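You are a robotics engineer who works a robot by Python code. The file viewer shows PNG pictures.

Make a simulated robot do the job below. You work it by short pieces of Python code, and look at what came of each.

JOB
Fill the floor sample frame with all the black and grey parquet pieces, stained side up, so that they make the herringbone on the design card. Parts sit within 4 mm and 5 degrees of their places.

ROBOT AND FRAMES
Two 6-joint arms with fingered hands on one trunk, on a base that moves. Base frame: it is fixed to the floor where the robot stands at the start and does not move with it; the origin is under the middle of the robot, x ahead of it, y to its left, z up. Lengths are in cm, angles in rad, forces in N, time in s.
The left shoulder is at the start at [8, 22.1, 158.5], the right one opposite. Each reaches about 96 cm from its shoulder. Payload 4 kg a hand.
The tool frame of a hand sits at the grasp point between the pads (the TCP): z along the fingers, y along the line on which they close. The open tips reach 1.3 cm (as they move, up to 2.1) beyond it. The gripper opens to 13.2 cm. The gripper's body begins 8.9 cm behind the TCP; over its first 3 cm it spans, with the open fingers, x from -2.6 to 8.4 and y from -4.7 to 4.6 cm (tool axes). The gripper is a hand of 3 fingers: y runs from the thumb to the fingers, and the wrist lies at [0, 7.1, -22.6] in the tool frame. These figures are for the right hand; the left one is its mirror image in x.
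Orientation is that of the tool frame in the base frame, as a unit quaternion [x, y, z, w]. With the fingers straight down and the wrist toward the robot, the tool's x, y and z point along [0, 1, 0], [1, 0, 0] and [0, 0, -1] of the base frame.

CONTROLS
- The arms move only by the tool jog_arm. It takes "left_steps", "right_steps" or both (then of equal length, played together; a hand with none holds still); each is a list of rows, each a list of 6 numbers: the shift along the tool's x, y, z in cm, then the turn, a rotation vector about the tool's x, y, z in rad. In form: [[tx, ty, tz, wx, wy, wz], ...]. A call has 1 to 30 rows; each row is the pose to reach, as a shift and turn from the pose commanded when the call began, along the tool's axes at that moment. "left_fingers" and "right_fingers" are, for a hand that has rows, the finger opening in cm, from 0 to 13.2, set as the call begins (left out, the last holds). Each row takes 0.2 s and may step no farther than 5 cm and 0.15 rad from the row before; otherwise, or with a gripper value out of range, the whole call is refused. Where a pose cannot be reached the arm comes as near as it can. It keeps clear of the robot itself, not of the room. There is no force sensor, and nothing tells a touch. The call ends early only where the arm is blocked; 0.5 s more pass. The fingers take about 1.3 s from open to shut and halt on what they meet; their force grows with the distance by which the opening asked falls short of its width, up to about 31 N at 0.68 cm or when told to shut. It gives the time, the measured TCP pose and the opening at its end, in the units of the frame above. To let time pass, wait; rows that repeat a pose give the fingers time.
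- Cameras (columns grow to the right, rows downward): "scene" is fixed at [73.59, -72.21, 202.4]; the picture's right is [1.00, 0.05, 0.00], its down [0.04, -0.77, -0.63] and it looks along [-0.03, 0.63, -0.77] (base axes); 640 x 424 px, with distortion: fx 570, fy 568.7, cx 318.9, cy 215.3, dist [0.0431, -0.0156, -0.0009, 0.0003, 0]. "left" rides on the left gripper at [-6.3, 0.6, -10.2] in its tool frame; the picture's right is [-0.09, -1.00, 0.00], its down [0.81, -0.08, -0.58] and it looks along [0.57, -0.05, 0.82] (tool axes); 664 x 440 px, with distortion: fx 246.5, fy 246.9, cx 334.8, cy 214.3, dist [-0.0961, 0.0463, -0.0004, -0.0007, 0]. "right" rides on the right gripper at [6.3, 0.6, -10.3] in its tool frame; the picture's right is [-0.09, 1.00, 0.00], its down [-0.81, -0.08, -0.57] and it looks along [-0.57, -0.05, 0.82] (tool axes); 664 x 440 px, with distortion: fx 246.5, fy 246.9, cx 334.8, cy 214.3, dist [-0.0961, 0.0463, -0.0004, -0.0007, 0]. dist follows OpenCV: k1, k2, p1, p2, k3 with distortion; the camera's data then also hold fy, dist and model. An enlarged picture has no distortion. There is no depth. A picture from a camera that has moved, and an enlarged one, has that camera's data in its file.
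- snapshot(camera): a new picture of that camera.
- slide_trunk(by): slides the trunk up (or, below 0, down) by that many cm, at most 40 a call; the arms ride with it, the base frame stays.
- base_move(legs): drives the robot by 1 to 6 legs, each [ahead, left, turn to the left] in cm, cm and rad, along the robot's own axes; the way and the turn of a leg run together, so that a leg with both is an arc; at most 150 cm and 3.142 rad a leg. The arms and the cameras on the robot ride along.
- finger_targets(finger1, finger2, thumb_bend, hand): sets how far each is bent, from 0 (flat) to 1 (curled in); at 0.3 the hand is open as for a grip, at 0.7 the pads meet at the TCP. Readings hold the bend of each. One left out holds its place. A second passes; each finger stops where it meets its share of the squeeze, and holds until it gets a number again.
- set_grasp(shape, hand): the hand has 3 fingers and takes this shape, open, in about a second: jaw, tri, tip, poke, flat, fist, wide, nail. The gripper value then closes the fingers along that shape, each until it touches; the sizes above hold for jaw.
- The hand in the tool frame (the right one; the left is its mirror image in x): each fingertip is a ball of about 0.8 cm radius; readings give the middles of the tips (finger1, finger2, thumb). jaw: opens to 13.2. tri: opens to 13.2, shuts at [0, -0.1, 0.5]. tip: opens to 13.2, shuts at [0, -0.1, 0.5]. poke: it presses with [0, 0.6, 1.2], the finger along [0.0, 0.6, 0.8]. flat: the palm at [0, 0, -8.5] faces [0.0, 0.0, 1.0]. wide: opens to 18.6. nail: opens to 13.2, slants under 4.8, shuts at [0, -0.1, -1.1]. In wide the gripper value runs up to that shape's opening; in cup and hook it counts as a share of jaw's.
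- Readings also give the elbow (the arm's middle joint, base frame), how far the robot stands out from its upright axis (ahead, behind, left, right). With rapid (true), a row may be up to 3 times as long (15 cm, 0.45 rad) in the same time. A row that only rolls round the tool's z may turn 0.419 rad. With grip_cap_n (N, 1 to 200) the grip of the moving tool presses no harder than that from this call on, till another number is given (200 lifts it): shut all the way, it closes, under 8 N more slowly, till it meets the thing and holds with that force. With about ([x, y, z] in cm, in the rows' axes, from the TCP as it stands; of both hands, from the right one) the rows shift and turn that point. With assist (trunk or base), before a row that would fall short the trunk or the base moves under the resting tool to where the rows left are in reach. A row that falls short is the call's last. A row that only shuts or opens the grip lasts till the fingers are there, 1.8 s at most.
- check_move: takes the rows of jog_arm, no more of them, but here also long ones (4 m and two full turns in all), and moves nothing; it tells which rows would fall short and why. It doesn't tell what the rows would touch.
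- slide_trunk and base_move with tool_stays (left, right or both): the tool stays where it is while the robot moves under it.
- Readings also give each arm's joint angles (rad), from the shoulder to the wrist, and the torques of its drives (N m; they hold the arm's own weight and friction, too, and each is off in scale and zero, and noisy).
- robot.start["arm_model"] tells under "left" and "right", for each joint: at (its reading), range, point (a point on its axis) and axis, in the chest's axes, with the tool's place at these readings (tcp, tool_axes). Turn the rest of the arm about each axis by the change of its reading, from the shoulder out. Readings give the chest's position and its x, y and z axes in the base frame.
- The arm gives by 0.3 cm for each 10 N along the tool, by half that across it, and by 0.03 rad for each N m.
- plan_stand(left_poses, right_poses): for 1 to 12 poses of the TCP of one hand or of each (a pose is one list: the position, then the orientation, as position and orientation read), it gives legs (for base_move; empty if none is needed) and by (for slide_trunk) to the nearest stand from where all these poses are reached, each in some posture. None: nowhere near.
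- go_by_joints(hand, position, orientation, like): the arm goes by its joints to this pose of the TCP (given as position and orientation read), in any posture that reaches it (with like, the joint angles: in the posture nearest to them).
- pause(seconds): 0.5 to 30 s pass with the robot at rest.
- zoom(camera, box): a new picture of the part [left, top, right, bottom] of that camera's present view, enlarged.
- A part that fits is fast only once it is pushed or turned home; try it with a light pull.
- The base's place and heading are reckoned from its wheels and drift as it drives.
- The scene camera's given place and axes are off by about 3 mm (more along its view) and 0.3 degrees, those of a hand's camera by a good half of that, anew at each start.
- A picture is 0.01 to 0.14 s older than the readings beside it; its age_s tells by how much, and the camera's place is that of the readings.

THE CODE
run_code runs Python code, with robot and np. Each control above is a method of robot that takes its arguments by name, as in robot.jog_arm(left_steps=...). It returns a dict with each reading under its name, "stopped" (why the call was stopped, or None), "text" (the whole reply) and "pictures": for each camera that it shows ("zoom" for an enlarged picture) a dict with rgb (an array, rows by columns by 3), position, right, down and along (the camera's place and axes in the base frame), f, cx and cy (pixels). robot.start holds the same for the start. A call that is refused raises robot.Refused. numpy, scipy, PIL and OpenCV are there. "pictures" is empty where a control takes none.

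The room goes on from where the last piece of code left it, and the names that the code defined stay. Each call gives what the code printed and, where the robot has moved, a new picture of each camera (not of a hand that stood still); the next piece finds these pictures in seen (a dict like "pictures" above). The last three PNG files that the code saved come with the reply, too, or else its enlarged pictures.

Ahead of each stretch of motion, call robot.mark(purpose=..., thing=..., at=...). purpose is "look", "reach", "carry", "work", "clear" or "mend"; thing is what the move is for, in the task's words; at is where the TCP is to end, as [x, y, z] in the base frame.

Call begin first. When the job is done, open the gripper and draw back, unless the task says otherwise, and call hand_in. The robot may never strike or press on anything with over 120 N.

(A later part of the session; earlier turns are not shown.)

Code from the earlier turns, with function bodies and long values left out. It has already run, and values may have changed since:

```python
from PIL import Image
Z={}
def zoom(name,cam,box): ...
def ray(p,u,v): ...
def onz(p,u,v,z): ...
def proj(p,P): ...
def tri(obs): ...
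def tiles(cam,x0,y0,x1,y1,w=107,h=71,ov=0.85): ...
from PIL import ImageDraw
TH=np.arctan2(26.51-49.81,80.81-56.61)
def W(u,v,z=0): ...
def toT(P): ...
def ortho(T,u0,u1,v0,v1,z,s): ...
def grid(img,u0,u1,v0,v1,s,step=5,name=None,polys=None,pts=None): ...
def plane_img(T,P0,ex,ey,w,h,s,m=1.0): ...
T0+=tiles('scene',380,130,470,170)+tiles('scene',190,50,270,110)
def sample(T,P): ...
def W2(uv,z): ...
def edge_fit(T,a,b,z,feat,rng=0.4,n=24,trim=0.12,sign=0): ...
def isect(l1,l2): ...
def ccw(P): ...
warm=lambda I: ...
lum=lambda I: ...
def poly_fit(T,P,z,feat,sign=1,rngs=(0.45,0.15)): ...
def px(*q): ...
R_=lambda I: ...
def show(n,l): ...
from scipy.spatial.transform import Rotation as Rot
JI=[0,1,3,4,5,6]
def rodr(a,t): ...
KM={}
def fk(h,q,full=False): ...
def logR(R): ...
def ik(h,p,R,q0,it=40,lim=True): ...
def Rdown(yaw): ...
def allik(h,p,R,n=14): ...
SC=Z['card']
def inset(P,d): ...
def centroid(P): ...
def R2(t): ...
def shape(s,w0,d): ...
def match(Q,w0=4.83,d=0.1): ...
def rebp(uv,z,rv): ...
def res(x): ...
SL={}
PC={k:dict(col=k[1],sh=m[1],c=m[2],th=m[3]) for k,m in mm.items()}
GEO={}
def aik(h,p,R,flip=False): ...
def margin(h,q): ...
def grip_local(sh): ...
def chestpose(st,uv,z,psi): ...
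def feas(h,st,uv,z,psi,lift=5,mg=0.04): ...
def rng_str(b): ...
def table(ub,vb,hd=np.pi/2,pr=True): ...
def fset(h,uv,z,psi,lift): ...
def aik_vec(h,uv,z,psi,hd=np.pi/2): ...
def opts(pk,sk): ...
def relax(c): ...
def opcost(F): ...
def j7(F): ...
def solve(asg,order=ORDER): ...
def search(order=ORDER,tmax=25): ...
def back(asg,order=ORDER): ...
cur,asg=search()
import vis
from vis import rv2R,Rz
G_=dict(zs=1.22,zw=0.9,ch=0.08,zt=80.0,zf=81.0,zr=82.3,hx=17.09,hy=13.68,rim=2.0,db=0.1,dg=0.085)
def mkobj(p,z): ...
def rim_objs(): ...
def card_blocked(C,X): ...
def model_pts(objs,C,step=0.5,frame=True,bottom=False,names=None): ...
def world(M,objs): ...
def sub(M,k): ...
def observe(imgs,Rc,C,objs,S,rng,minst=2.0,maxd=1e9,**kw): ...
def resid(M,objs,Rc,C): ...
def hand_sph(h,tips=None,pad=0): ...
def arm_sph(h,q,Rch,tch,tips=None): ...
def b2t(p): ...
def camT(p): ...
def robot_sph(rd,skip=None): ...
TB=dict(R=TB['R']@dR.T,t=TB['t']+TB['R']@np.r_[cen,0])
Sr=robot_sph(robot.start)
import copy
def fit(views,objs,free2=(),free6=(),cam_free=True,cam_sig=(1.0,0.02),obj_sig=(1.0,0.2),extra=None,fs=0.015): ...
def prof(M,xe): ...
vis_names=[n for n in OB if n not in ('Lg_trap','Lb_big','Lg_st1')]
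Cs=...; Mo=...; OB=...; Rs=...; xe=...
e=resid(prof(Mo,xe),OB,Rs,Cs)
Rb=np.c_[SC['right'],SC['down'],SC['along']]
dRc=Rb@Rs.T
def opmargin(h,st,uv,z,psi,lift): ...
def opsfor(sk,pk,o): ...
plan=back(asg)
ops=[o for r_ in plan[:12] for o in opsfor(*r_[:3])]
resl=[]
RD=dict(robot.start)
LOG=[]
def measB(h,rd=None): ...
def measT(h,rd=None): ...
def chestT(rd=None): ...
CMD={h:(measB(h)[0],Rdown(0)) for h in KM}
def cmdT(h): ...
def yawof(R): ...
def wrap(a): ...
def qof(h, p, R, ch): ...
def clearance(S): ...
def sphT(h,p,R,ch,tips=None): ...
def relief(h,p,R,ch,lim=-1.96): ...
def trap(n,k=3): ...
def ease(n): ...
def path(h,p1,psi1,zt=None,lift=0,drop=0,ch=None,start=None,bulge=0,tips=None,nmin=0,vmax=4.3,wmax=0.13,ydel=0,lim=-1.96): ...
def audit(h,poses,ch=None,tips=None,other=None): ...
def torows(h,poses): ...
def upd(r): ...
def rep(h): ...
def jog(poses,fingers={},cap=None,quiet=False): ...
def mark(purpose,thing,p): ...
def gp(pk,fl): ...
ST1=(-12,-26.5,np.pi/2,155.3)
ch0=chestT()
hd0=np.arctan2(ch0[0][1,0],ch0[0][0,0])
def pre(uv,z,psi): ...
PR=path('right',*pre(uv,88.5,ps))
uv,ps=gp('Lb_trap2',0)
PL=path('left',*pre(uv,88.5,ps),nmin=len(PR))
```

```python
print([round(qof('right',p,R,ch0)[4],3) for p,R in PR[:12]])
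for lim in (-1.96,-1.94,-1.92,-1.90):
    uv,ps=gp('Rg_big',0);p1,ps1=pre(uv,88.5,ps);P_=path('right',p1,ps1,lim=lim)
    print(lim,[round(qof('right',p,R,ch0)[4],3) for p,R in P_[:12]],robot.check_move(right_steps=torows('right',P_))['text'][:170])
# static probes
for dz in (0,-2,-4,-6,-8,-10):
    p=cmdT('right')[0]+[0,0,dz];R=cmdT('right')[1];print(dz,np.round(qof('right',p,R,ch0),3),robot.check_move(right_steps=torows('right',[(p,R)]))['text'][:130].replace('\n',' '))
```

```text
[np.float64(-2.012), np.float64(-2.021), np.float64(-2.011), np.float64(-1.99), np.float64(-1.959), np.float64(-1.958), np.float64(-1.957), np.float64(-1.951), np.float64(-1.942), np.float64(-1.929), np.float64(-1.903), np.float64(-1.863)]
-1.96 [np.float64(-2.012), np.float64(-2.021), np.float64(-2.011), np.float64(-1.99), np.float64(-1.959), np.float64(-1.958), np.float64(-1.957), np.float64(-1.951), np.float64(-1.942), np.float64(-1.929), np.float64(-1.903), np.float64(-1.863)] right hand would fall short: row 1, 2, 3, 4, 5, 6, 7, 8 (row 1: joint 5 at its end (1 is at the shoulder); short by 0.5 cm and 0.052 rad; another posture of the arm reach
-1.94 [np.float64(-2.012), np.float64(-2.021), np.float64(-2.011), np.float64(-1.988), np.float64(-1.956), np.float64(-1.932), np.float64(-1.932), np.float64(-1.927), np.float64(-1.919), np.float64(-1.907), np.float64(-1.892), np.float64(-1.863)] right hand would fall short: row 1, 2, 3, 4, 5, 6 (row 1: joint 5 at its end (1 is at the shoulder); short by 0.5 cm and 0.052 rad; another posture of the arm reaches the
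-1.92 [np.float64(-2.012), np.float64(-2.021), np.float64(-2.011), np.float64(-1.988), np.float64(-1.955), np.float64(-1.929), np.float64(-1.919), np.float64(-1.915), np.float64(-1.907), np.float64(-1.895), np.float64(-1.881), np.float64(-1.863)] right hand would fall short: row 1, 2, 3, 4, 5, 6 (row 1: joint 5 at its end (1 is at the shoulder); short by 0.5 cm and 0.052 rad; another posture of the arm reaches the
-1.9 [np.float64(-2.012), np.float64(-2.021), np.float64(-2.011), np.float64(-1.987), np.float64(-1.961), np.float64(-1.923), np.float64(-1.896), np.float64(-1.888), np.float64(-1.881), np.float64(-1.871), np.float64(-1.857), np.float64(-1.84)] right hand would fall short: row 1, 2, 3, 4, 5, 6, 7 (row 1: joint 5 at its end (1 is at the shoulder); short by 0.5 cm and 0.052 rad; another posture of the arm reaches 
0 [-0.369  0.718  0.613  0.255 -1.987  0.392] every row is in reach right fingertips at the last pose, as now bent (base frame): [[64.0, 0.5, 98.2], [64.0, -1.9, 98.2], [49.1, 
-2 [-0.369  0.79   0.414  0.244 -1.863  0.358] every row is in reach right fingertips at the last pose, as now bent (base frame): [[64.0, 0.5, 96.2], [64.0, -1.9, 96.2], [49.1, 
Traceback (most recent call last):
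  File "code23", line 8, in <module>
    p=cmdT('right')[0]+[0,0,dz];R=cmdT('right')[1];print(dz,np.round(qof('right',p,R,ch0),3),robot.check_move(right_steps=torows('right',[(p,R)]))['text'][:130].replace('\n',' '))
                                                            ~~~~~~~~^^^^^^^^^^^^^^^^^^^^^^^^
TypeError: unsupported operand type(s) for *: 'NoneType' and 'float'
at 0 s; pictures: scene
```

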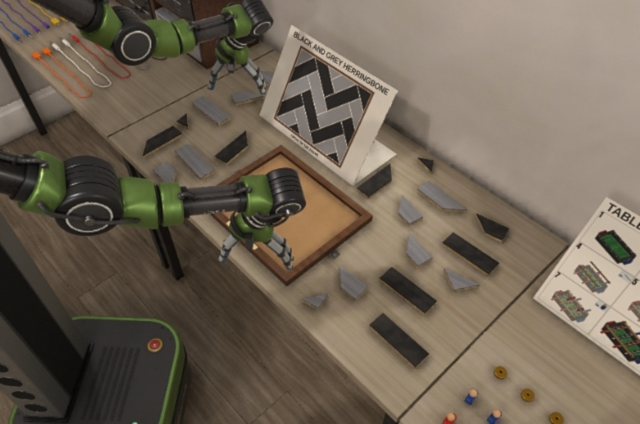

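```python
CT0=np.array(robot.start['chest axes']).T;u_,_,vt=np.linalg.svd(CT0);CT0=Rz(-0.001)@u_@vt
OFF={}
def calib_off():
    ch=chestT();hd=np.arctan2(ch[0][1,0],ch[0][0,0])
    for h in KM:
        p,R=fk(h,np.array(RD[h+'_joint angles'])[JI]);pm,Rm=measT(h);Rc=Rz(hd)@CT0
        OFF[h]=Rc.T@(pm-ch[1])-p;yield h,np.round(OFF[h],2),np.round(logR(Rc.T@Rm@R.T),4)
print(list(calib_off()))
def qof(h,p,R,ch):
    hd=np.arctan2(ch[0][1,0],ch[0][0,0]);Rc=Rz(hd)@CT0;return aik(h,Rc.T@(p-ch[1])-OFF[h],Rc.T@R)
pb,Rb_=cmdT('right')
for d in ([0,0,0],[0,0,-.3],[0,0,-.6],[0,0,-1],[0,0,-1.5],[-5,-5,-4],[-5,-5,-5],[-5,-5,-6],[-5,-5,-7],[-5,-5,-8],[-5,-5,-9]):
    p=pb+d;q=qof('right',p,Rb_,ch0);print(d,None if q is None else np.round(q,3),robot.check_move(right_steps=torows('right',[(p,Rb_)]))['text'][:130].replace('\n',' '))
```

```text
[('left', array([ 0.34,  0.17, -0.23]), array([-0.0016,  0.    ,  0.0011])), ('right', array([ 0.47,  0.35, -0.12]), array([-0.0013,  0.0037,  0.001 ]))]
[0, 0, 0] [-0.367  0.687  0.68   0.258 -2.019  0.398] every row is in reach right fingertips at the last pose, as now bent (base frame): [[64.0, 0.5, 98.2], [64.0, -1.9, 98.2], [49.1, 
[0, 0, -0.3] [-0.367  0.693  0.66   0.256 -2.006  0.394] every row is in reach right fingertips at the last pose, as now bent (base frame): [[64.0, 0.5, 97.9], [64.0, -1.9, 97.9], [49.1, 
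[0, 0, -0.6] [-0.367  0.699  0.64   0.254 -1.992  0.391] every row is in reach right fingertips at the last pose, as now bent (base frame): [[64.0, 0.5, 97.6], [64.0, -1.9, 97.6], [49.1, 
[0, 0, -1] [-0.367  0.708  0.611  0.252 -1.972  0.385] every row is in reach right fingertips at the last pose, as now bent (base frame): [[64.0, 0.5, 97.2], [64.0, -1.9, 97.2], [49.1, 
[0, 0, -1.5] [-0.367  0.722  0.571  0.25  -1.946  0.378] every row is in reach right fingertips at the last pose, as now bent (base frame): [[64.0, 0.5, 96.7], [64.0, -1.9, 96.7], [49.1, 
[-5, -5, -4] [-0.413  0.448  0.967  0.294 -2.053  0.462] right hand would fall short: row 1 (row 1: joint 5 at its end (1 is at the shoulder); short by 7.1 cm and 0.0 rad; no clear postur
[-5, -5, -5] [-0.413  0.46   0.919  0.289 -2.017  0.45 ] right hand would fall short: row 1 (row 1: joint 5 at its end (1 is at the shoulder); short by 6.5 cm and 0.0 rad; another posture
[-5, -5, -6] [-0.413  0.473  0.866  0.284 -1.98   0.438] every row is in reach right fingertips at the last pose, as now bent (base frame): [[56.9, 0.4, 92.2], [56.9, -2.0, 92.2], [42.0, 
[-5, -5, -7] [-0.413  0.489  0.809  0.279 -1.94   0.425] every row is in reach right fingertips at the last pose, as now bent (base frame): [[56.9, 0.4, 91.2], [56.9, -2.0, 91.2], [42.0, 
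[-5, -5, -8] [-0.413  0.509  0.744  0.275 -1.897  0.412] every row is in reach right fingertips at the last pose, as now bent (base frame): [[56.9, 0.4, 90.2], [56.9, -2.0, 90.2], [42.0, 
[-5, -5, -9] [-0.413  0.533  0.67   0.271 -1.849  0.398] every row is in reach right fingertips at the last pose, as now bent (base frame): [[56.9, 0.4, 89.2], [56.9, -2.0, 89.2], [42.0,
at 0 s; pictures: scene
```

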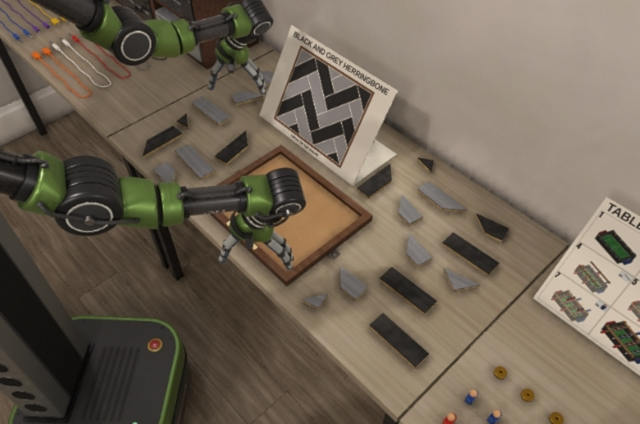

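```python
def path(h,p1,psi1,zt=None,lift=0,drop=0,ch=None,start=None,bulge=0,nmin=0,vmax=4.3,wmax=0.13,ydel=0,lim=-1.96):
    ch=ch or chestT();p0,R0=start or cmdT(h);p1=np.array(p1,float);psi0=yawof(R0);res0=logR(R0@Rdown(psi0).T)
    hd=np.arctan2(ch[0][1,0],ch[0][0,0]);sh=Rz(hd)@GEO[h]['sh']+ch[1]
    azw=lambda p,psi:np.arctan2(*(p+Rdown(psi)@GEO[h]['wt']-sh)[[1,0]])
    a0,a1=wrap(azw(p0,psi0)-hd),wrap(azw(p1,psi1)-hd);dpsi=wrap(psi1-hd-a1)-wrap(psi0-hd-a0)+a1-a0
    d=p1[:2]-p0[:2];L=np.linalg.norm(d);nr=np.array([-d[1],d[0]])/max(L,1e-6)
    n=max(int(np.ceil(max(np.hypot(L,3.2*abs(bulge))/vmax,abs(dpsi)/wmax,abs(p1[2]-p0[2])/3,np.linalg.norm(res0)/0.08)))+2,3,nmin-lift-drop)
    while True:
        s=np.r_[np.zeros(lift),trap(n,min(3,n/2.5)),np.ones(drop)];N=len(s)
        if zt is None: z=p0[2]+(p1[2]-p0[2])*ease(N)
        else:
            nu=min(lift+2,N//2);nd=min(drop+3,N-nu);z=np.r_[p0[2]+(zt-p0[2])*ease(nu),np.full(N-nu-nd,zt),zt+(p1[2]-zt)*ease(nd)]
        P=np.c_[p0[:2]+s[:,None]*d+(bulge*4*s*(1-s))[:,None]*nr,z];sy=s+ydel*s*(1-s);ii=np.arange(N)
        Rr=[Rdown(psi0+dpsi*k) for k in sy];rel=[relief(h,p,R,ch,lim) for p,R in zip(P,Rr)];al=np.array([a for a,_ in rel])
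        env=np.array([(al-0.035*np.abs(ii-i)).max() for i in ii]);env=np.minimum(env,np.maximum(al,al[-1]+0.06*(ii[::-1]-drop)))
        env=np.maximum(np.minimum(env,np.maximum(al,np.linalg.norm(res0)+0.06*(ii+1-lift))),0)
        tv=np.array([e*ax for e,(_,ax) in zip(env,rel)])
        if np.linalg.norm(res0)>env[0]:
            ex=res0-tv[0];k=np.clip((ii+1)/max(2,min(N,np.linalg.norm(ex)/0.05)),0,1)[:,None];tv=tv+ex*(1-k)
        Rr=[rv2R(t)@R for t,R in zip(tv,Rr)];PP=np.r_[[p0],P];RR=[R0]+Rr
        if np.linalg.norm(np.diff(PP,axis=0),axis=1).max()<4.85 and max(np.linalg.norm(logR(RR[i].T@RR[i+1])) for i in range(N))<0.145: break
        n+=1
        if n>70: raise Exception('no path')
    return list(zip(P,Rr))
def chk(h,P):
    out=[]
    t=robot.check_move(**{h+'_steps':torows(h,P if len(P)<=30 else [P[int(round(i))] for i in np.linspace(0,len(P)-1,30)])})['text']
    return t.split('\n')[0]
uv,ps=gp('Rg_big',0);pr,psr=pre(uv,88.5,ps);PR=path('right',pr,psr)
uv,ps=gp('Lb_trap2',0);pl,psl=pre(uv,88.5,ps);PL=path('left',pl,psl,nmin=len(PR))
print(audit('right',PR),audit('left',PL));cr,cl=chk('right',PR),chk('left',PL);print(cr,cl)
if cr==cl=='every row is in reach':
    mark('reach','grey parquet piece',np.r_[gp('Rg_big',0)[0],88.5])
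    jog({'right':PR,'left':PL},{'right':5.2,'left':6.0})
```

```text
Traceback (most recent call last):
  File "code25", line 30, in <module>
    uv,ps=gp('Rg_big',0);pr,psr=pre(uv,88.5,ps);PR=path('right',pr,psr)
                                                   ~~~~^^^^^^^^^^^^^^^^
  File "code25", line 24, in path
    if n>70: raise Exception('no path')
             ^^^^^^^^^^^^^^^^^^^^^^^^^^
Exception: no path
at 0 s; pictures: none, as the robot has not moved
```

```python
def path(h,p1,psi1,zt=None,lift=0,drop=0,ch=None,start=None,bulge=0,nmin=0,vmax=4.3,wmax=0.13,ydel=0,lim=-1.96,zfast=0):
    ch=ch or chestT();p0,R0=start or cmdT(h);p1=np.array(p1,float);psi0=yawof(R0);res0=logR(R0@Rdown(psi0).T)
    hd=np.arctan2(ch[0][1,0],ch[0][0,0]);sh=Rz(hd)@GEO[h]['sh']+ch[1]
    azw=lambda p,psi:np.arctan2(*(p+Rdown(psi)@GEO[h]['wt']-sh)[[1,0]])
    a0,a1=wrap(azw(p0,psi0)-hd),wrap(azw(p1,psi1)-hd);dpsi=wrap(psi1-hd-a1)-wrap(psi0-hd-a0)+a1-a0
    d=p1[:2]-p0[:2];L=np.linalg.norm(d);nr=np.array([-d[1],d[0]])/max(L,1e-6)
    n=max(int(np.ceil(max(np.hypot(L,3.2*abs(bulge))/vmax,abs(dpsi)/wmax,abs(p1[2]-p0[2])/3,np.linalg.norm(res0)/0.08)))+2,3,nmin-lift-drop)
    q0=qof(h,p0,R0,ch);q50=q0[4] if q0 is not None else 0;q1=qof(h,p1,Rdown(psi1),ch);q51=q1[4] if q1 is not None and q1[4]>-1.995 else 0
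    while True:
        s=np.r_[np.zeros(lift),trap(n,min(3,n/2.5)),np.ones(drop)];N=len(s);ii=np.arange(N)
        if zt is None: z=p0[2]+(p1[2]-p0[2])*(ease(N) if not zfast else np.minimum((ii+1)/zfast,1))
        else:
            nu=min(lift+2,N//2);nd=min(drop+3,N-nu);z=np.r_[p0[2]+(zt-p0[2])*ease(nu),np.full(N-nu-nd,zt),zt+(p1[2]-zt)*ease(nd)]
        P=np.c_[p0[:2]+s[:,None]*d+(bulge*4*s*(1-s))[:,None]*nr,z];sy=s+ydel*s*(1-s)
        lims=np.minimum(np.minimum(lim,max(q50-0.03,-1.995)+0.006*ii),max(q51-0.02,-1.995)+0.006*ii[::-1])
        Rr=[Rdown(psi0+dpsi*k) for k in sy];rel=[relief(h,p,R,ch,l) for p,R,l in zip(P,Rr,lims)];al=np.array([a for a,_ in rel])
        env=np.array([(al-0.035*np.abs(ii-i)).max() for i in ii]);env=np.minimum(env,np.maximum(al,al[-1]+0.06*(ii[::-1]-drop)))
        env=np.maximum(np.minimum(env,np.maximum(al,np.linalg.norm(res0)+0.06*(ii+1-lift))),0)
        tv=np.array([e*ax for e,(_,ax) in zip(env,rel)])
        if np.linalg.norm(res0)>env[0]:
            ex=res0-tv[0];k=np.clip((ii+1)/max(2,min(N,np.linalg.norm(ex)/0.05)),0,1)[:,None];tv=tv+ex*(1-k)
        Rr=[rv2R(t)@R for t,R in zip(tv,Rr)];PP=np.r_[[p0],P];RR=[R0]+Rr
        if np.linalg.norm(np.diff(PP,axis=0),axis=1).max()<4.85 and max(np.linalg.norm(logR(RR[i].T@RR[i+1])) for i in range(N))<0.145: break
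        n+=1
        if n>70: raise Exception('no path')
    return list(zip(P,Rr))
uv,ps=gp('Rg_big',0);pr,psr=pre(uv,88.5,ps);PR=path('right',pr,psr,zfast=5)
uv,ps=gp('Lb_trap2',0);pl,psl=pre(uv,88.5,ps);PL=path('left',pl,psl,nmin=len(PR),zfast=8)
print(audit('right',PR),audit('left',PL));cr,cl=chk('right',PR),chk('left',PL);print(cr,cl)
if cr==cl=='every row is in reach':
    mark('reach','grey parquet piece',np.r_[gp('Rg_big',0)[0],88.5])
    r=jog({'right':PR,'left':PL},{'right':5.2,'left':6.0});print(r['text'])
```

```text
{'n': 25.0, 'mg': 0.04, 'dq': 0.1, 'tilt': 0.0, 'q3': 0.63, 'q2': 0.19, 'card': 45.2, 'wall': 60.5, 'box': 89.18, 'card2': 47.18} {'n': 25.0, 'mg': 0.04, 'dq': 0.08, 'tilt': 0.28, 'q3': 0.94, 'q2': -0.47, 'card': 12.85, 'wall': 26.55, 'box': 31.94, 'card2': 83.43}
every row is in reach every row is in reach
right t 6.2 T [ 49.89 -75.42  91.68] yaw -120.9 err [-0.04 -0.37 -0.06] [ 0.0015  0.0042 -0.0009] w 5.05 [[1.2, 3.31, 0.63], [-1.14, 3.25, 0.61], [0.02, -3.5, 0.42]] zc 158.55
left t 6.2 T [-34.22 -24.07  91.88] yaw 135.3 err [-0.02 -0.17  0.14] [ 0.0007  0.0033 -0.0006] w 5.97 [[-1.25, 3.83, 0.53], [1.17, 3.84, 0.52], [0.08, -3.86, 0.35]] zc 158.55
t: 6.2
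left_position: [17.91, 35.29, 91.88]
left_orientation: [-0.01, 0.998, 0.055, 0.026]
left_grip_width: 5.97
left_shape: jaw
left_bend: [0.52, 0.52, 0.52]
left_fingertips: [[-1.25, 3.83, 0.53], [1.17, 3.84, 0.52], [0.08, -3.86, 0.35]]
left_joint angles: [1.127, -0.469, 0.0, 1.906, 0.312, -1.943, 0.482]
left_joint torques: [0.09, -3.33, -0.88, 8.61, 0.03, -0.22, -0.12]
left_elbow: [2.09, 9.76, 123.21]
right_position: [42.52, -60.14, 91.68]
right_orientation: [0.793, -0.609, -0.002, -0.001]
right_grip_width: 5.05
right_shape: jaw
right_bend: [0.55, 0.55, 0.54]
right_fingertips: [[1.2, 3.31, 0.63], [-1.14, 3.25, 0.61], [0.02, -3.5, 0.42]]
right_joint angles: [0.965, 0.325, 0.0, 1.068, 0.703, -1.216, 1.724]
right_joint torques: [0.03, 15.67, -0.13, 7.73, 0.8, -0.25, 0.2]
right_elbow: [16.83, -34.9, 124.44]
left joints allow a turn about the tool's z of: [0.349, -2.094]
right joints allow a turn about the tool's z of: [0.873, -1.396]
trunk travel left (down, up): [-83.8, 0.2]
robot x, y, heading: [0.3, -0.14, 0.001]
stands out: [49.7, 29.0, 46.4, 69.3]
chest position: [0.26, -0.08, 158.55]
chest axes: [[1.0, 0.0, -0.0011], [0.0, 1.0, 0.001], [0.0011, -0.001, 1.0]]
at 6 s; pictures: scene, right, left
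```

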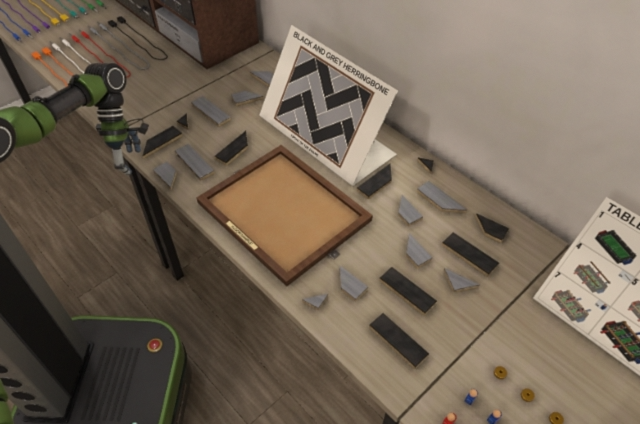

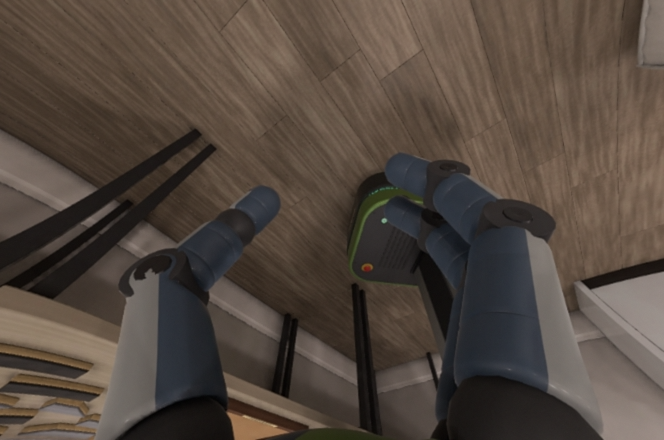

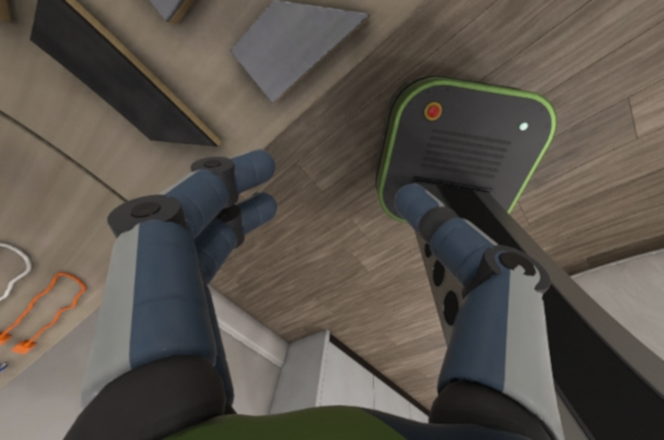

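```python
pr_=seen['right']
for uv in [(60,167),(130,215),(250,305),(320,350)]: print('skirt',b2t(onz(pr_,*uv,0)))
for uv in [(197,132),(213,147),(288,315),(355,286)]: print('leg',b2t(onz(pr_,*uv,0)))
T1=tiles('scene',135,60,330,260)
Sr=robot_sph(RD);Sr[:,3]+=0.7
names=[n for n in OB if n[0]=='L']
for rng in (0.45,0.15):
    Mo=observe(T1,Rs,Cs,OB,Sr,rng,names=names)
    cams,OB,xe,sd,r=fit([dict(M=Mo,Rc=Rs,C=Cs)],OB,free2=[n for n in names if (Mo['nm']==n).sum()>25],cam_free=False)
e=resid(Mo,OB,Rs,Cs)
for n in names: k=Mo['nm']==n;print(n,k.sum(),np.round(OB[n]['t'],2),np.round(np.median(np.abs(e[k])),3) if k.any() else '')
for ty in set(Mo['ty']):
  k=Mo['ty']==ty
  for d in ((1,0),(-1,0),(0,1),(0,-1)):
    kk=k&(Mo['nm']=='frame')&(Mo['n'][:,:2]@d>0.5)
    if kk.any(): print(ty,d,kk.sum(),np.round(np.percentile(e[kk],[10,50,90]),3))
zoom('a','scene',[95,110,175,185]);zoom('b','left',[180,130,300,240]);zoom('c','right',[190,160,310,270])
```

```text
skirt [93.43602187 50.70610712  0.        ]
skirt [60.53328606 52.02317858  0.        ]
skirt [-31.52353958  58.75657236   0.        ]
skirt [-112.84027574   59.84814603    0.        ]
leg [ 65.08218772 -14.48291866   0.        ]
leg [ 56.67535847 -14.69087207   0.        ]
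leg [-56.27035124  45.01663562   0.        ]
leg [-57.08562018 -13.14746601   0.        ]
Lg_rect1 74 [-47.91  10.36  80.  ] 0.004
Lg_rect2 74 [-32.54  -7.03  80.  ] 0.007
Lb_trap1 69 [-28.78   4.87  80.  ] 0.005
Lb_trap2 56 [-46.99  -8.86  80.  ] 0.002
Lb_tri 31 [-49.47   1.08  80.  ] 0.004
Lg_st2 50 [-45.61  22.6   80.  ] 0.006
Lg_trap 36 [-46.69  34.85  80.  ] 0.003
Lb_big 0 [-44.06  42.05  80.  ] 
Lg_st1 50 [-33.94 -15.94  80.  ] 0.007
in_s (-1, 0) 40 [-0.004  0.006  0.016]
in_s (0, 1) 50 [-0.003  0.007  0.018]
in_c (1, 0) 42 [-0.026 -0.012 -0.   ]
in_c (0, -1) 52 [-0.012 -0.006  0.001]
out_s (-1, 0) 48 [0.007 0.032 0.043]
out_s (0, 1) 58 [-0.     0.008  0.012]
out_c (1, 0) 48 [-0.014 -0.005  0.01 ]
out_c (0, -1) 58 [-0.023 -0.008  0.001]
a {'position': array([ 73.59, -72.21, 202.4 ]), 'right': array([0.999 , 0.0452, 0.    ]), 'down': array([ 0.035 , -0.7732, -0.6332]), 'along': array([-0.0286,  0.6326, -0.774 ]), 'f': 3212.6, 'cx': 1350.8, 'cy': 591.8, 'age_s': 0.087, 'rgb': (422, 640, 3)}
b {'position': array([ 23.56,  34.88, 102.49]), 'right': array([ 0.1151, -0.9881, -0.1019]), 'down': array([-0.8395, -0.1516,  0.5218]), 'along': array([-0.5311,  0.0255, -0.847 ]), 'f': 952.6, 'cx': 709.9, 'cy': 337.7, 'age_s': 0.031, 'rgb': (441, 664, 3)}
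c {'position': array([ 43.68, -66.31, 101.94]), 'right': array([-9.859e-01, -1.674e-01,  2.000e-04]), 'down': array([-0.1363,  0.8033,  0.5798]), 'along': array([-0.0972,  0.5715, -0.8148]), 'f': 957.7, 'cx': 670.5, 'cy': 217.1, 'age_s': 0.021, 'rgb': (441, 664, 3)}
at 6 s; pictures: a.png, b.png, c.png
```

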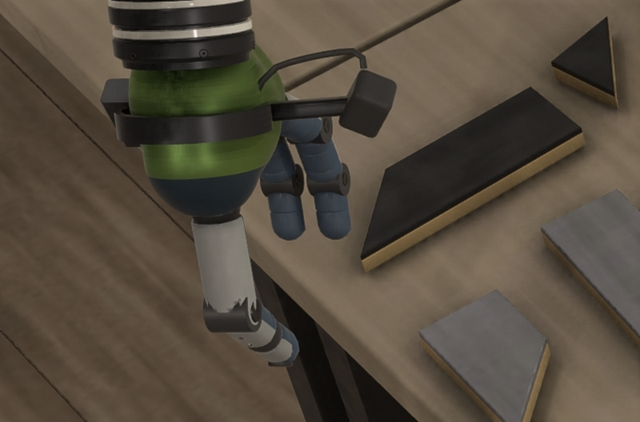

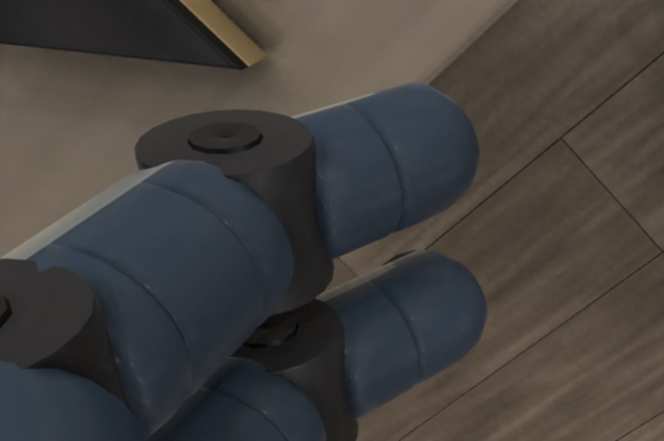

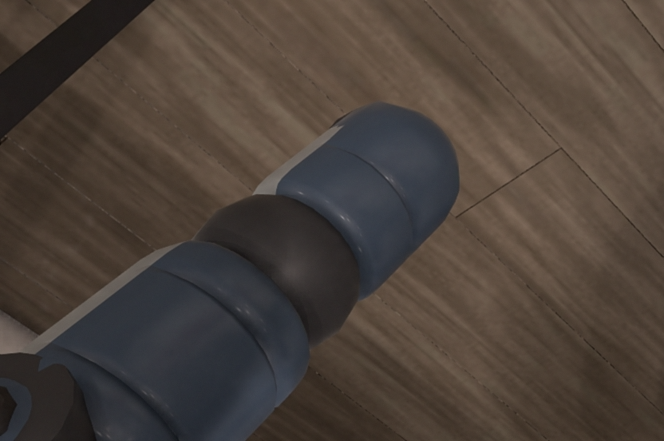

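```python
zoom('a','right',[0,110,150,260]);zoom('b','left',[80,130,300,290])
best=max(T0,key=lambda p:-np.abs(proj(p,[[64.2,-0.5,99.5]])[0]-[320,211]).max());Image.fromarray(best['rgb']).resize((1280,844),Image.LANCZOS).save('c.png');Z['c']=best
print(proj(best,[[64.21,0.66,98.15],[64.23,-1.7,98.15]])*2)
```

```text
a {'position': array([ 43.68, -66.31, 101.94]), 'right': array([-9.859e-01, -1.674e-01,  2.000e-04]), 'down': array([-0.1363,  0.8033,  0.5798]), 'along': array([-0.0972,  0.5715, -0.8148]), 'f': 691.6, 'cx': 1010.2, 'cy': 305.9, 'age_s': 0.021, 'rgb': (441, 664, 3)}
b {'position': array([ 23.56,  34.88, 102.49]), 'right': array([ 0.1151, -0.9881, -0.1019]), 'down': array([-0.8395, -0.1516,  0.5218]), 'along': array([-0.5311,  0.0255, -0.847 ]), 'f': 648.7, 'cx': 729.5, 'cy': 231.6, 'age_s': 0.031, 'rgb': (441, 664, 3)}
[[854.68465957 191.63265793]
 [846.15592818 296.01317721]]
at 6 s; pictures: a.png, b.png, c.png
```

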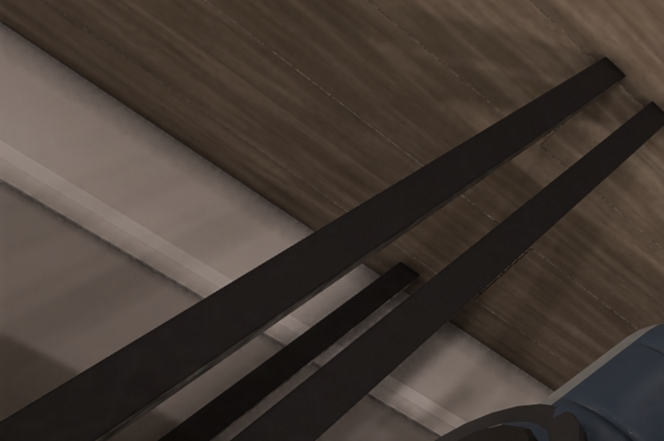

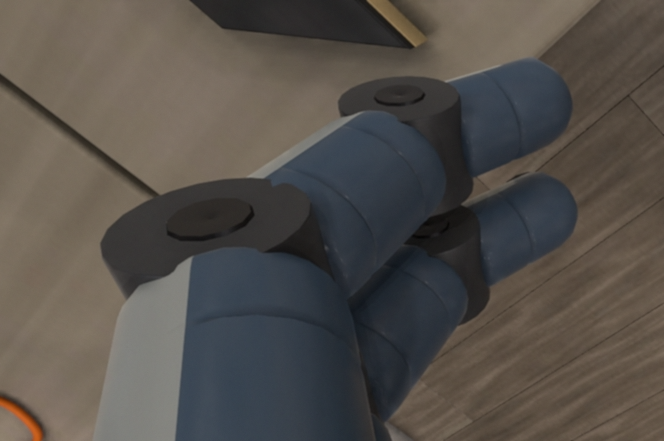

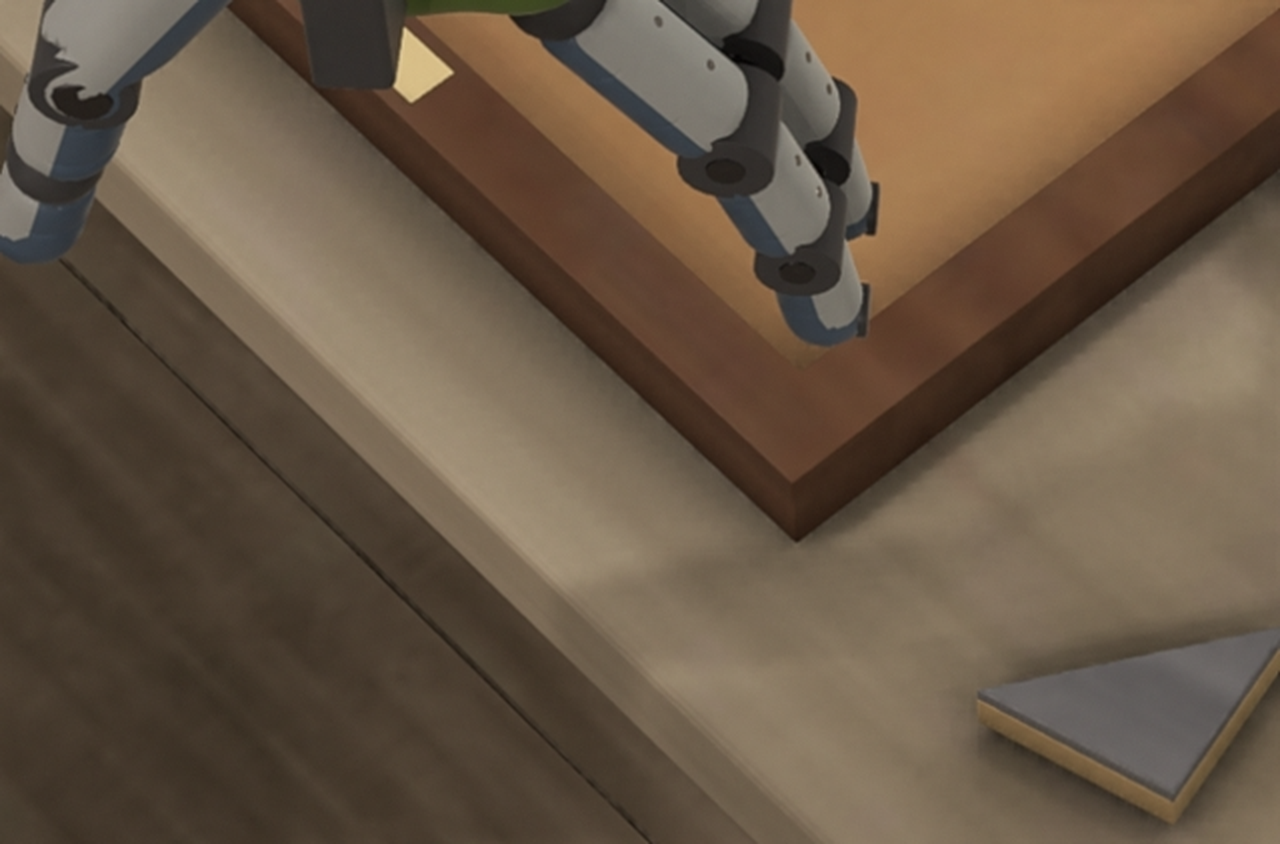

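```python
for uv in [(2,26),(150,125),(305,228),(470,335),(550,388)]: print('skirt',b2t(onz(Z['a'],*uv,0)))
for uv in [(400,262),(418,273),(605,57),(625,77),(652,102)]: print('leg',b2t(onz(Z['a'],*uv,0)))
def hand_sph(h,tips=None,pad=0):
    sx=1 if h=='right' else -1
    S=[(0,0,-11.3,4.5),(6.9*sx,0.6,-11.2,2.2),(4*sx,0.3,-12,2.0),(0,3.3,-17.3,4.4),(0,7.1,-22.6,6.3)]
    tips=np.array(tips if tips is not None else [[1.2,3.8,.55],[-1.2,3.8,.55],[0,-3.8,.4]],float)
    for t in tips:
        sg=np.sign(t[1]) if abs(t[1])>0.3 else 1;y=abs(t[1])
        J=np.array([t,[t[0],sg*(5.06+(y-3.83)*0.6),-1.45],[t[0],sg*(5.4+(y-3.83)*0.12),-4.87],[t[0],sg*2.8,-8.9]])
        for i in range(3):
            for s in np.linspace(0,1,4,endpoint=False): S.append((*(J[i]+(J[i+1]-J[i])*s),0.85 if (i==0 and s<0.6) else 1.2 if i<2 else 1.3))
    S=np.array(S);S[:,3]+=pad;return S
# drive: one arc to the stand
x,y,hd=RD['robot x, y, heading'];goal=TB['R']@np.array([ST1[0],ST1[1],0])+TB['t'];gh=ST1[2]+np.arctan2(TB['R'][1,0],TB['R'][0,0])
d=R2(-hd)@(goal[:2]-[x,y]);turn=gh-hd
Vm=np.array([[np.sin(turn),-(1-np.cos(turn))],[1-np.cos(turn),np.sin(turn)]])/turn
leg=np.linalg.solve(Vm,d);print(goal,gh,d,leg,turn)
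```

```text
skirt [119.0984784   49.48140581   0.        ]
skirt [101.3451535   49.58821819   0.        ]
skirt [79.21853735 49.58298229  0.        ]
skirt [50.67253498 48.97783434  0.        ]
skirt [34.1914297  48.89961865  0.        ]
leg [66.44632937 43.4639514   0.        ]
leg [63.44566301 43.19221798  0.        ]
leg [ 6.64825944e+01 -1.51290776e+01  1.42108547e-14]
leg [ 63.01871335 -15.01604615   0.        ]
leg [ 5.83463838e+01 -1.51105280e+01  1.42108547e-14]
[32.16609784 18.07236431  0.        ] 0.8005035405664706 [31.88429427 18.18048911] [37.43521771  4.45578643] 0.7995035405664705
at 6 s; pictures: none, as the robot has not moved
```

```python
def base(legs):
    x0=np.array(RD['robot x, y, heading']);r=robot.base_move(legs=[[float(v) for v in l] for l in legs]);x1=np.array(r['robot x, y, heading'])
    Rr=Rz(x1[2]-x0[2])
    for h in CMD: CMD[h]=(Rr@(CMD[h][0]-np.r_[x0[:2],0])+np.r_[x1[:2],0],Rr@CMD[h][1])
    upd(r);print('base',x1,'T',np.round(b2t(np.r_[x1[:2],0]),2),round(np.degrees(x1[2]-np.arctan2(TB['R'][1,0],TB['R'][0,0])),1));[rep(h) for h in CMD];return r
def trunk(by):
    z0=RD['chest position'][2];r=robot.slide_trunk(by=float(by));dz=r['chest position'][2]-z0
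    for h in CMD: CMD[h]=(CMD[h][0]+[0,0,dz],CMD[h][1])
    upd(r);[rep(h) for h in CMD];return r
mark('reach','grey parquet piece',np.r_[gp('Rg_big',0)[0],91.7])
r=base([[leg[0],leg[1],turn]]);print(r['text'])
```

```text
base [32.36  18.02   0.778] T [-11.82 -26.4    0.  ] 88.7
left t 8.9 T [-46.68  -7.86  92.04] yaw 179.6 err [ 0.25 -0.03  0.3 ] [-0.0012  0.0009 -0.004 ] w 5.97 [[-1.25, 3.83, 0.53], [1.17, 3.84, 0.52], [0.08, -3.86, 0.35]] zc 158.52
right t 8.9 T [49.41 14.4  91.8 ] yaw -76.6 err [ 0.49 -0.29  0.06] [ 0.001  -0.0018 -0.0046] w 5.05 [[1.2, 3.31, 0.63], [-1.14, 3.25, 0.61], [0.02, -3.5, 0.42]] zc 158.52
t: 8.9
left_position: [20.25, 55.6, 92.04]
left_orientation: [-0.386, 0.921, 0.06, 0.004]
left_grip_width: 5.97
left_shape: jaw
left_bend: [0.52, 0.52, 0.52]
left_fingertips: [[-1.25, 3.83, 0.53], [1.17, 3.84, 0.52], [0.08, -3.86, 0.35]]
left_joint angles: [1.133, -0.469, 0.0, 1.906, 0.311, -1.944, 0.476]
left_joint torques: [-0.19, -2.29, -1.24, 8.21, 0.22, -0.23, -0.01]
left_elbow: [27.4, 26.56, 123.18]
right_position: [104.72, 4.66, 91.8]
right_orientation: [0.964, -0.265, 0.001, 0.0]
right_grip_width: 5.05
right_shape: jaw
right_bend: [0.55, 0.55, 0.54]
right_fingertips: [[1.2, 3.31, 0.63], [-1.14, 3.25, 0.61], [0.02, -3.5, 0.42]]
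right_joint angles: [0.967, 0.318, 0.0, 1.08, 0.7, -1.216, 1.723]
right_joint torques: [-0.73, 16.61, -0.31, 7.46, 0.81, -0.09, 0.2]
right_elbow: [68.76, 4.81, 124.29]
trunk travel left (down, up): [-83.8, 0.2]
robot x, y, heading: [32.36, 18.02, 0.778]
stands out: [49.4, 29.0, 46.4, 69.2]
chest position: [32.47, 17.85, 158.52]
chest axes: [[0.7139, 0.7002, 0.0009], [-0.7002, 0.7139, 0.0013], [0.0003, -0.0016, 1.0]]
at 9 s; pictures: scene, right, left
```

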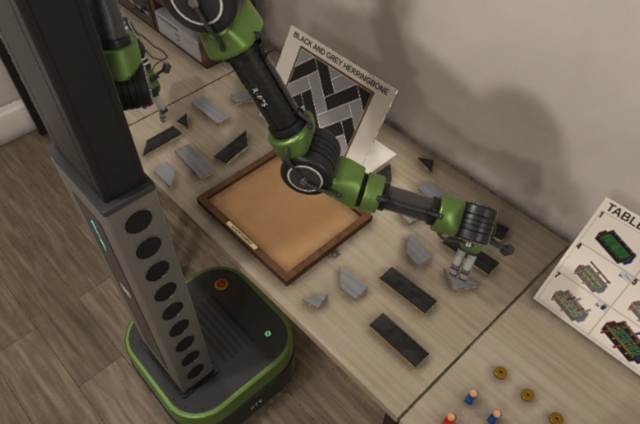

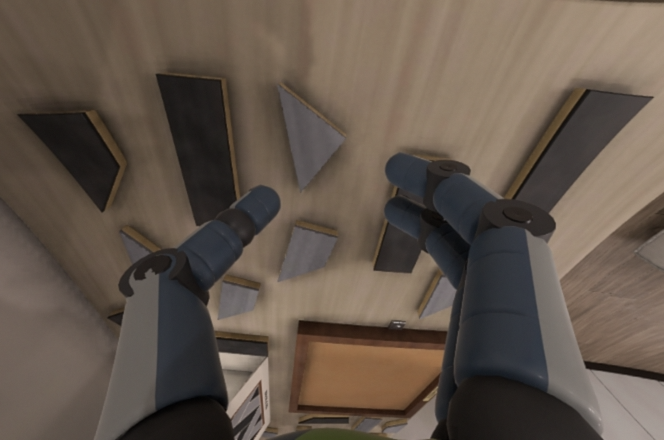

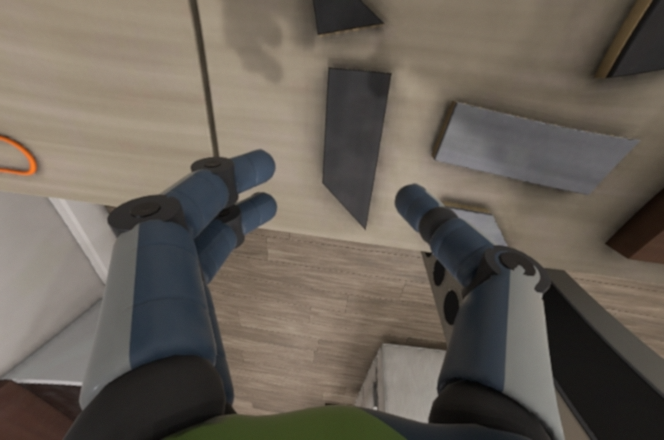

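```python
def look(h,nx=3,ny=3,boxes=None):
    r=robot.snapshot(camera=h);p=r['pictures'][h];imgs=[p]
    if boxes is None:
        boxes=[[x,y,x+250,y+166] for x in (0,207,414) for y in (0,125,250)]
    for b in boxes: imgs.append(robot.zoom(camera=h,box=[int(v) for v in b])['pictures']['zoom'])
    return imgs
HE={h:(np.eye(3),np.zeros(3)) for h in KM}     # true camera = given camera * HE
def givenB(p):
    Rc=np.c_[p['right'],p['down'],p['along']];u_,_,vt=np.linalg.svd(Rc);return u_@vt,np.array(p['position'],float)
def predT(h,p):
    Rg,Cg=givenB(p);return TB['R'].T@Rg@HE[h][0],b2t(Cg+Rg@HE[h][1])
def own_sph(h,Rc,C,rd=None,pad=0.25):
    # the hand's own fingers, placed by the camera pose
    rd=rd or RD;Rm,tm=MOUNT[h];Rt=Rc@(Rm@HE[h][0]).T;pt=C-Rt@(tm+Rm@HE[h][1])
    S=hand_sph(h,rd[h+'_fingertips'],pad)[5:];S[:,:3]=S[:,:3]@Rt.T+pt;return S
MOUNT={}
for h in KM:
    L_=[]
    for p,rd in ((robot.start['pictures'][h],robot.start),(seen[h],RD)):
        Rg,Cg=givenB(p);pt,Rt=measB(h,rd);L_.append((Rt.T@Rg,Rt.T@(Cg-pt)))
    MOUNT[h]=(Rot.from_matrix([l[0] for l in L_]).mean().as_matrix(),np.mean([l[1] for l in L_],0));print(h,[np.round(l[1],3) for l in L_],logR(L_[0][0]@L_[1][0].T))
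def overlay(imgs,M,objs,Rc,C,name,sc=2,idx=0,extra=None):
    im=imgs[idx];I=Image.fromarray(im['rgb']).resize((im['rgb'].shape[1]*sc,im['rgb'].shape[0]*sc),Image.BICUBIC);d=ImageDraw.Draw(I)
    e=resid(M,objs,Rc,C);u,v=vis.pix(im,M['xm'])
    for a,b,ee in zip(u,v,e): x,y=(a+.5)*sc-.5,(b+.5)*sc-.5;d.ellipse([x-1,y-1,x+1,y+1],fill=(0,255,0) if abs(ee)<0.03 else (255,255,0) if abs(ee)<0.08 else (255,0,0))
    I.save(name+'.png')
def register(h,imgs,rngs=(1.0,0.4,0.15),pose=None,maxd=45,sig=(1.0,0.02),objs=None,**kw):
    objs=objs or OB;Rc,C=pose or predT(h,imgs[0])
    for rng in rngs:
        S=own_sph(h,Rc,C);M=observe(imgs if rng<0.7 else imgs[:1],Rc,C,objs,S,rng,maxd=maxd,minst=1.5)
        cams,ob,xe,sd,r=fit([dict(M=M,Rc=Rc,C=C)],objs,cam_sig=sig,**kw);Rc,C=cams[0]
    return Rc,C,M,sd,r,ob
VIEWS=[]
for h in ('right','left'):
    imgs=look(h);Rp,Cp=predT(h,imgs[0]);Rc,C,M,sd,r,_=register(h,imgs,rngs=(1.0,0.8,0.4,0.15),maxd=70)
    print(h,len(r),np.round(np.median(np.abs(r)),2),'dC',np.round(C-Cp,3),'dR',np.round(logR(Rc@Rp.T),4),'sd',np.round(sd,4))
    e=resid(M,OB,Rc,C);print({(t,k):np.round(np.median(e[(M['ty']==t)&(M['kind']==k)]),3) for t,k in set(zip(M['ty'],M['kind']))})
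    overlay(imgs,M,OB,Rc,C,'ov_'+h);VIEWS.append(dict(h=h,given=givenB(imgs[0]),Rc=Rc,C=C,M=M,sd=sd,st=1,objs=dict(OB)))
```

```text
left [array([ -6.245,   0.625, -10.28 ]), array([ -6.374,   0.623, -10.205])] [0.00272517 0.00056062 0.00203081]
right [array([  6.206,   0.476, -10.209]), array([  6.166,   0.528, -10.248])] [-0.00259053  0.00016982  0.00236608]
right 488 1.28 dC [-0.28   0.205 -0.594] dR [-0.002   0.007   0.0093] sd [0.0111 0.0125 0.0075 0.0003 0.0004 0.0002]
{(np.str_('near'), np.str_('g')): np.float64(-0.014), (np.str_('far'), np.str_('b')): np.float64(0.007), (np.str_('out_s'), np.str_('f')): np.float64(0.073), (np.str_('far'), np.str_('g')): np.float64(0.027), (np.str_('in_s'), np.str_('f')): np.float64(-0.032), (np.str_('out_c'), np.str_('f')): np.float64(0.083), (np.str_('near'), np.str_('b')): np.float64(-0.003)}
left 182 0.53 dC [-0.886 -0.61  -0.336] dR [ 0.0044 -0.0004  0.0074] sd [0.0339 0.0497 0.0285 0.0022 0.0015 0.0006]
{(np.str_('near'), np.str_('g')): np.float64(-0.003), (np.str_('near'), np.str_('b')): np.float64(0.004), (np.str_('far'), np.str_('g')): np.float64(0.006), (np.str_('far'), np.str_('b')): np.float64(0.008)}
at 9 s; pictures: ov_right.png, ov_left.png
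```

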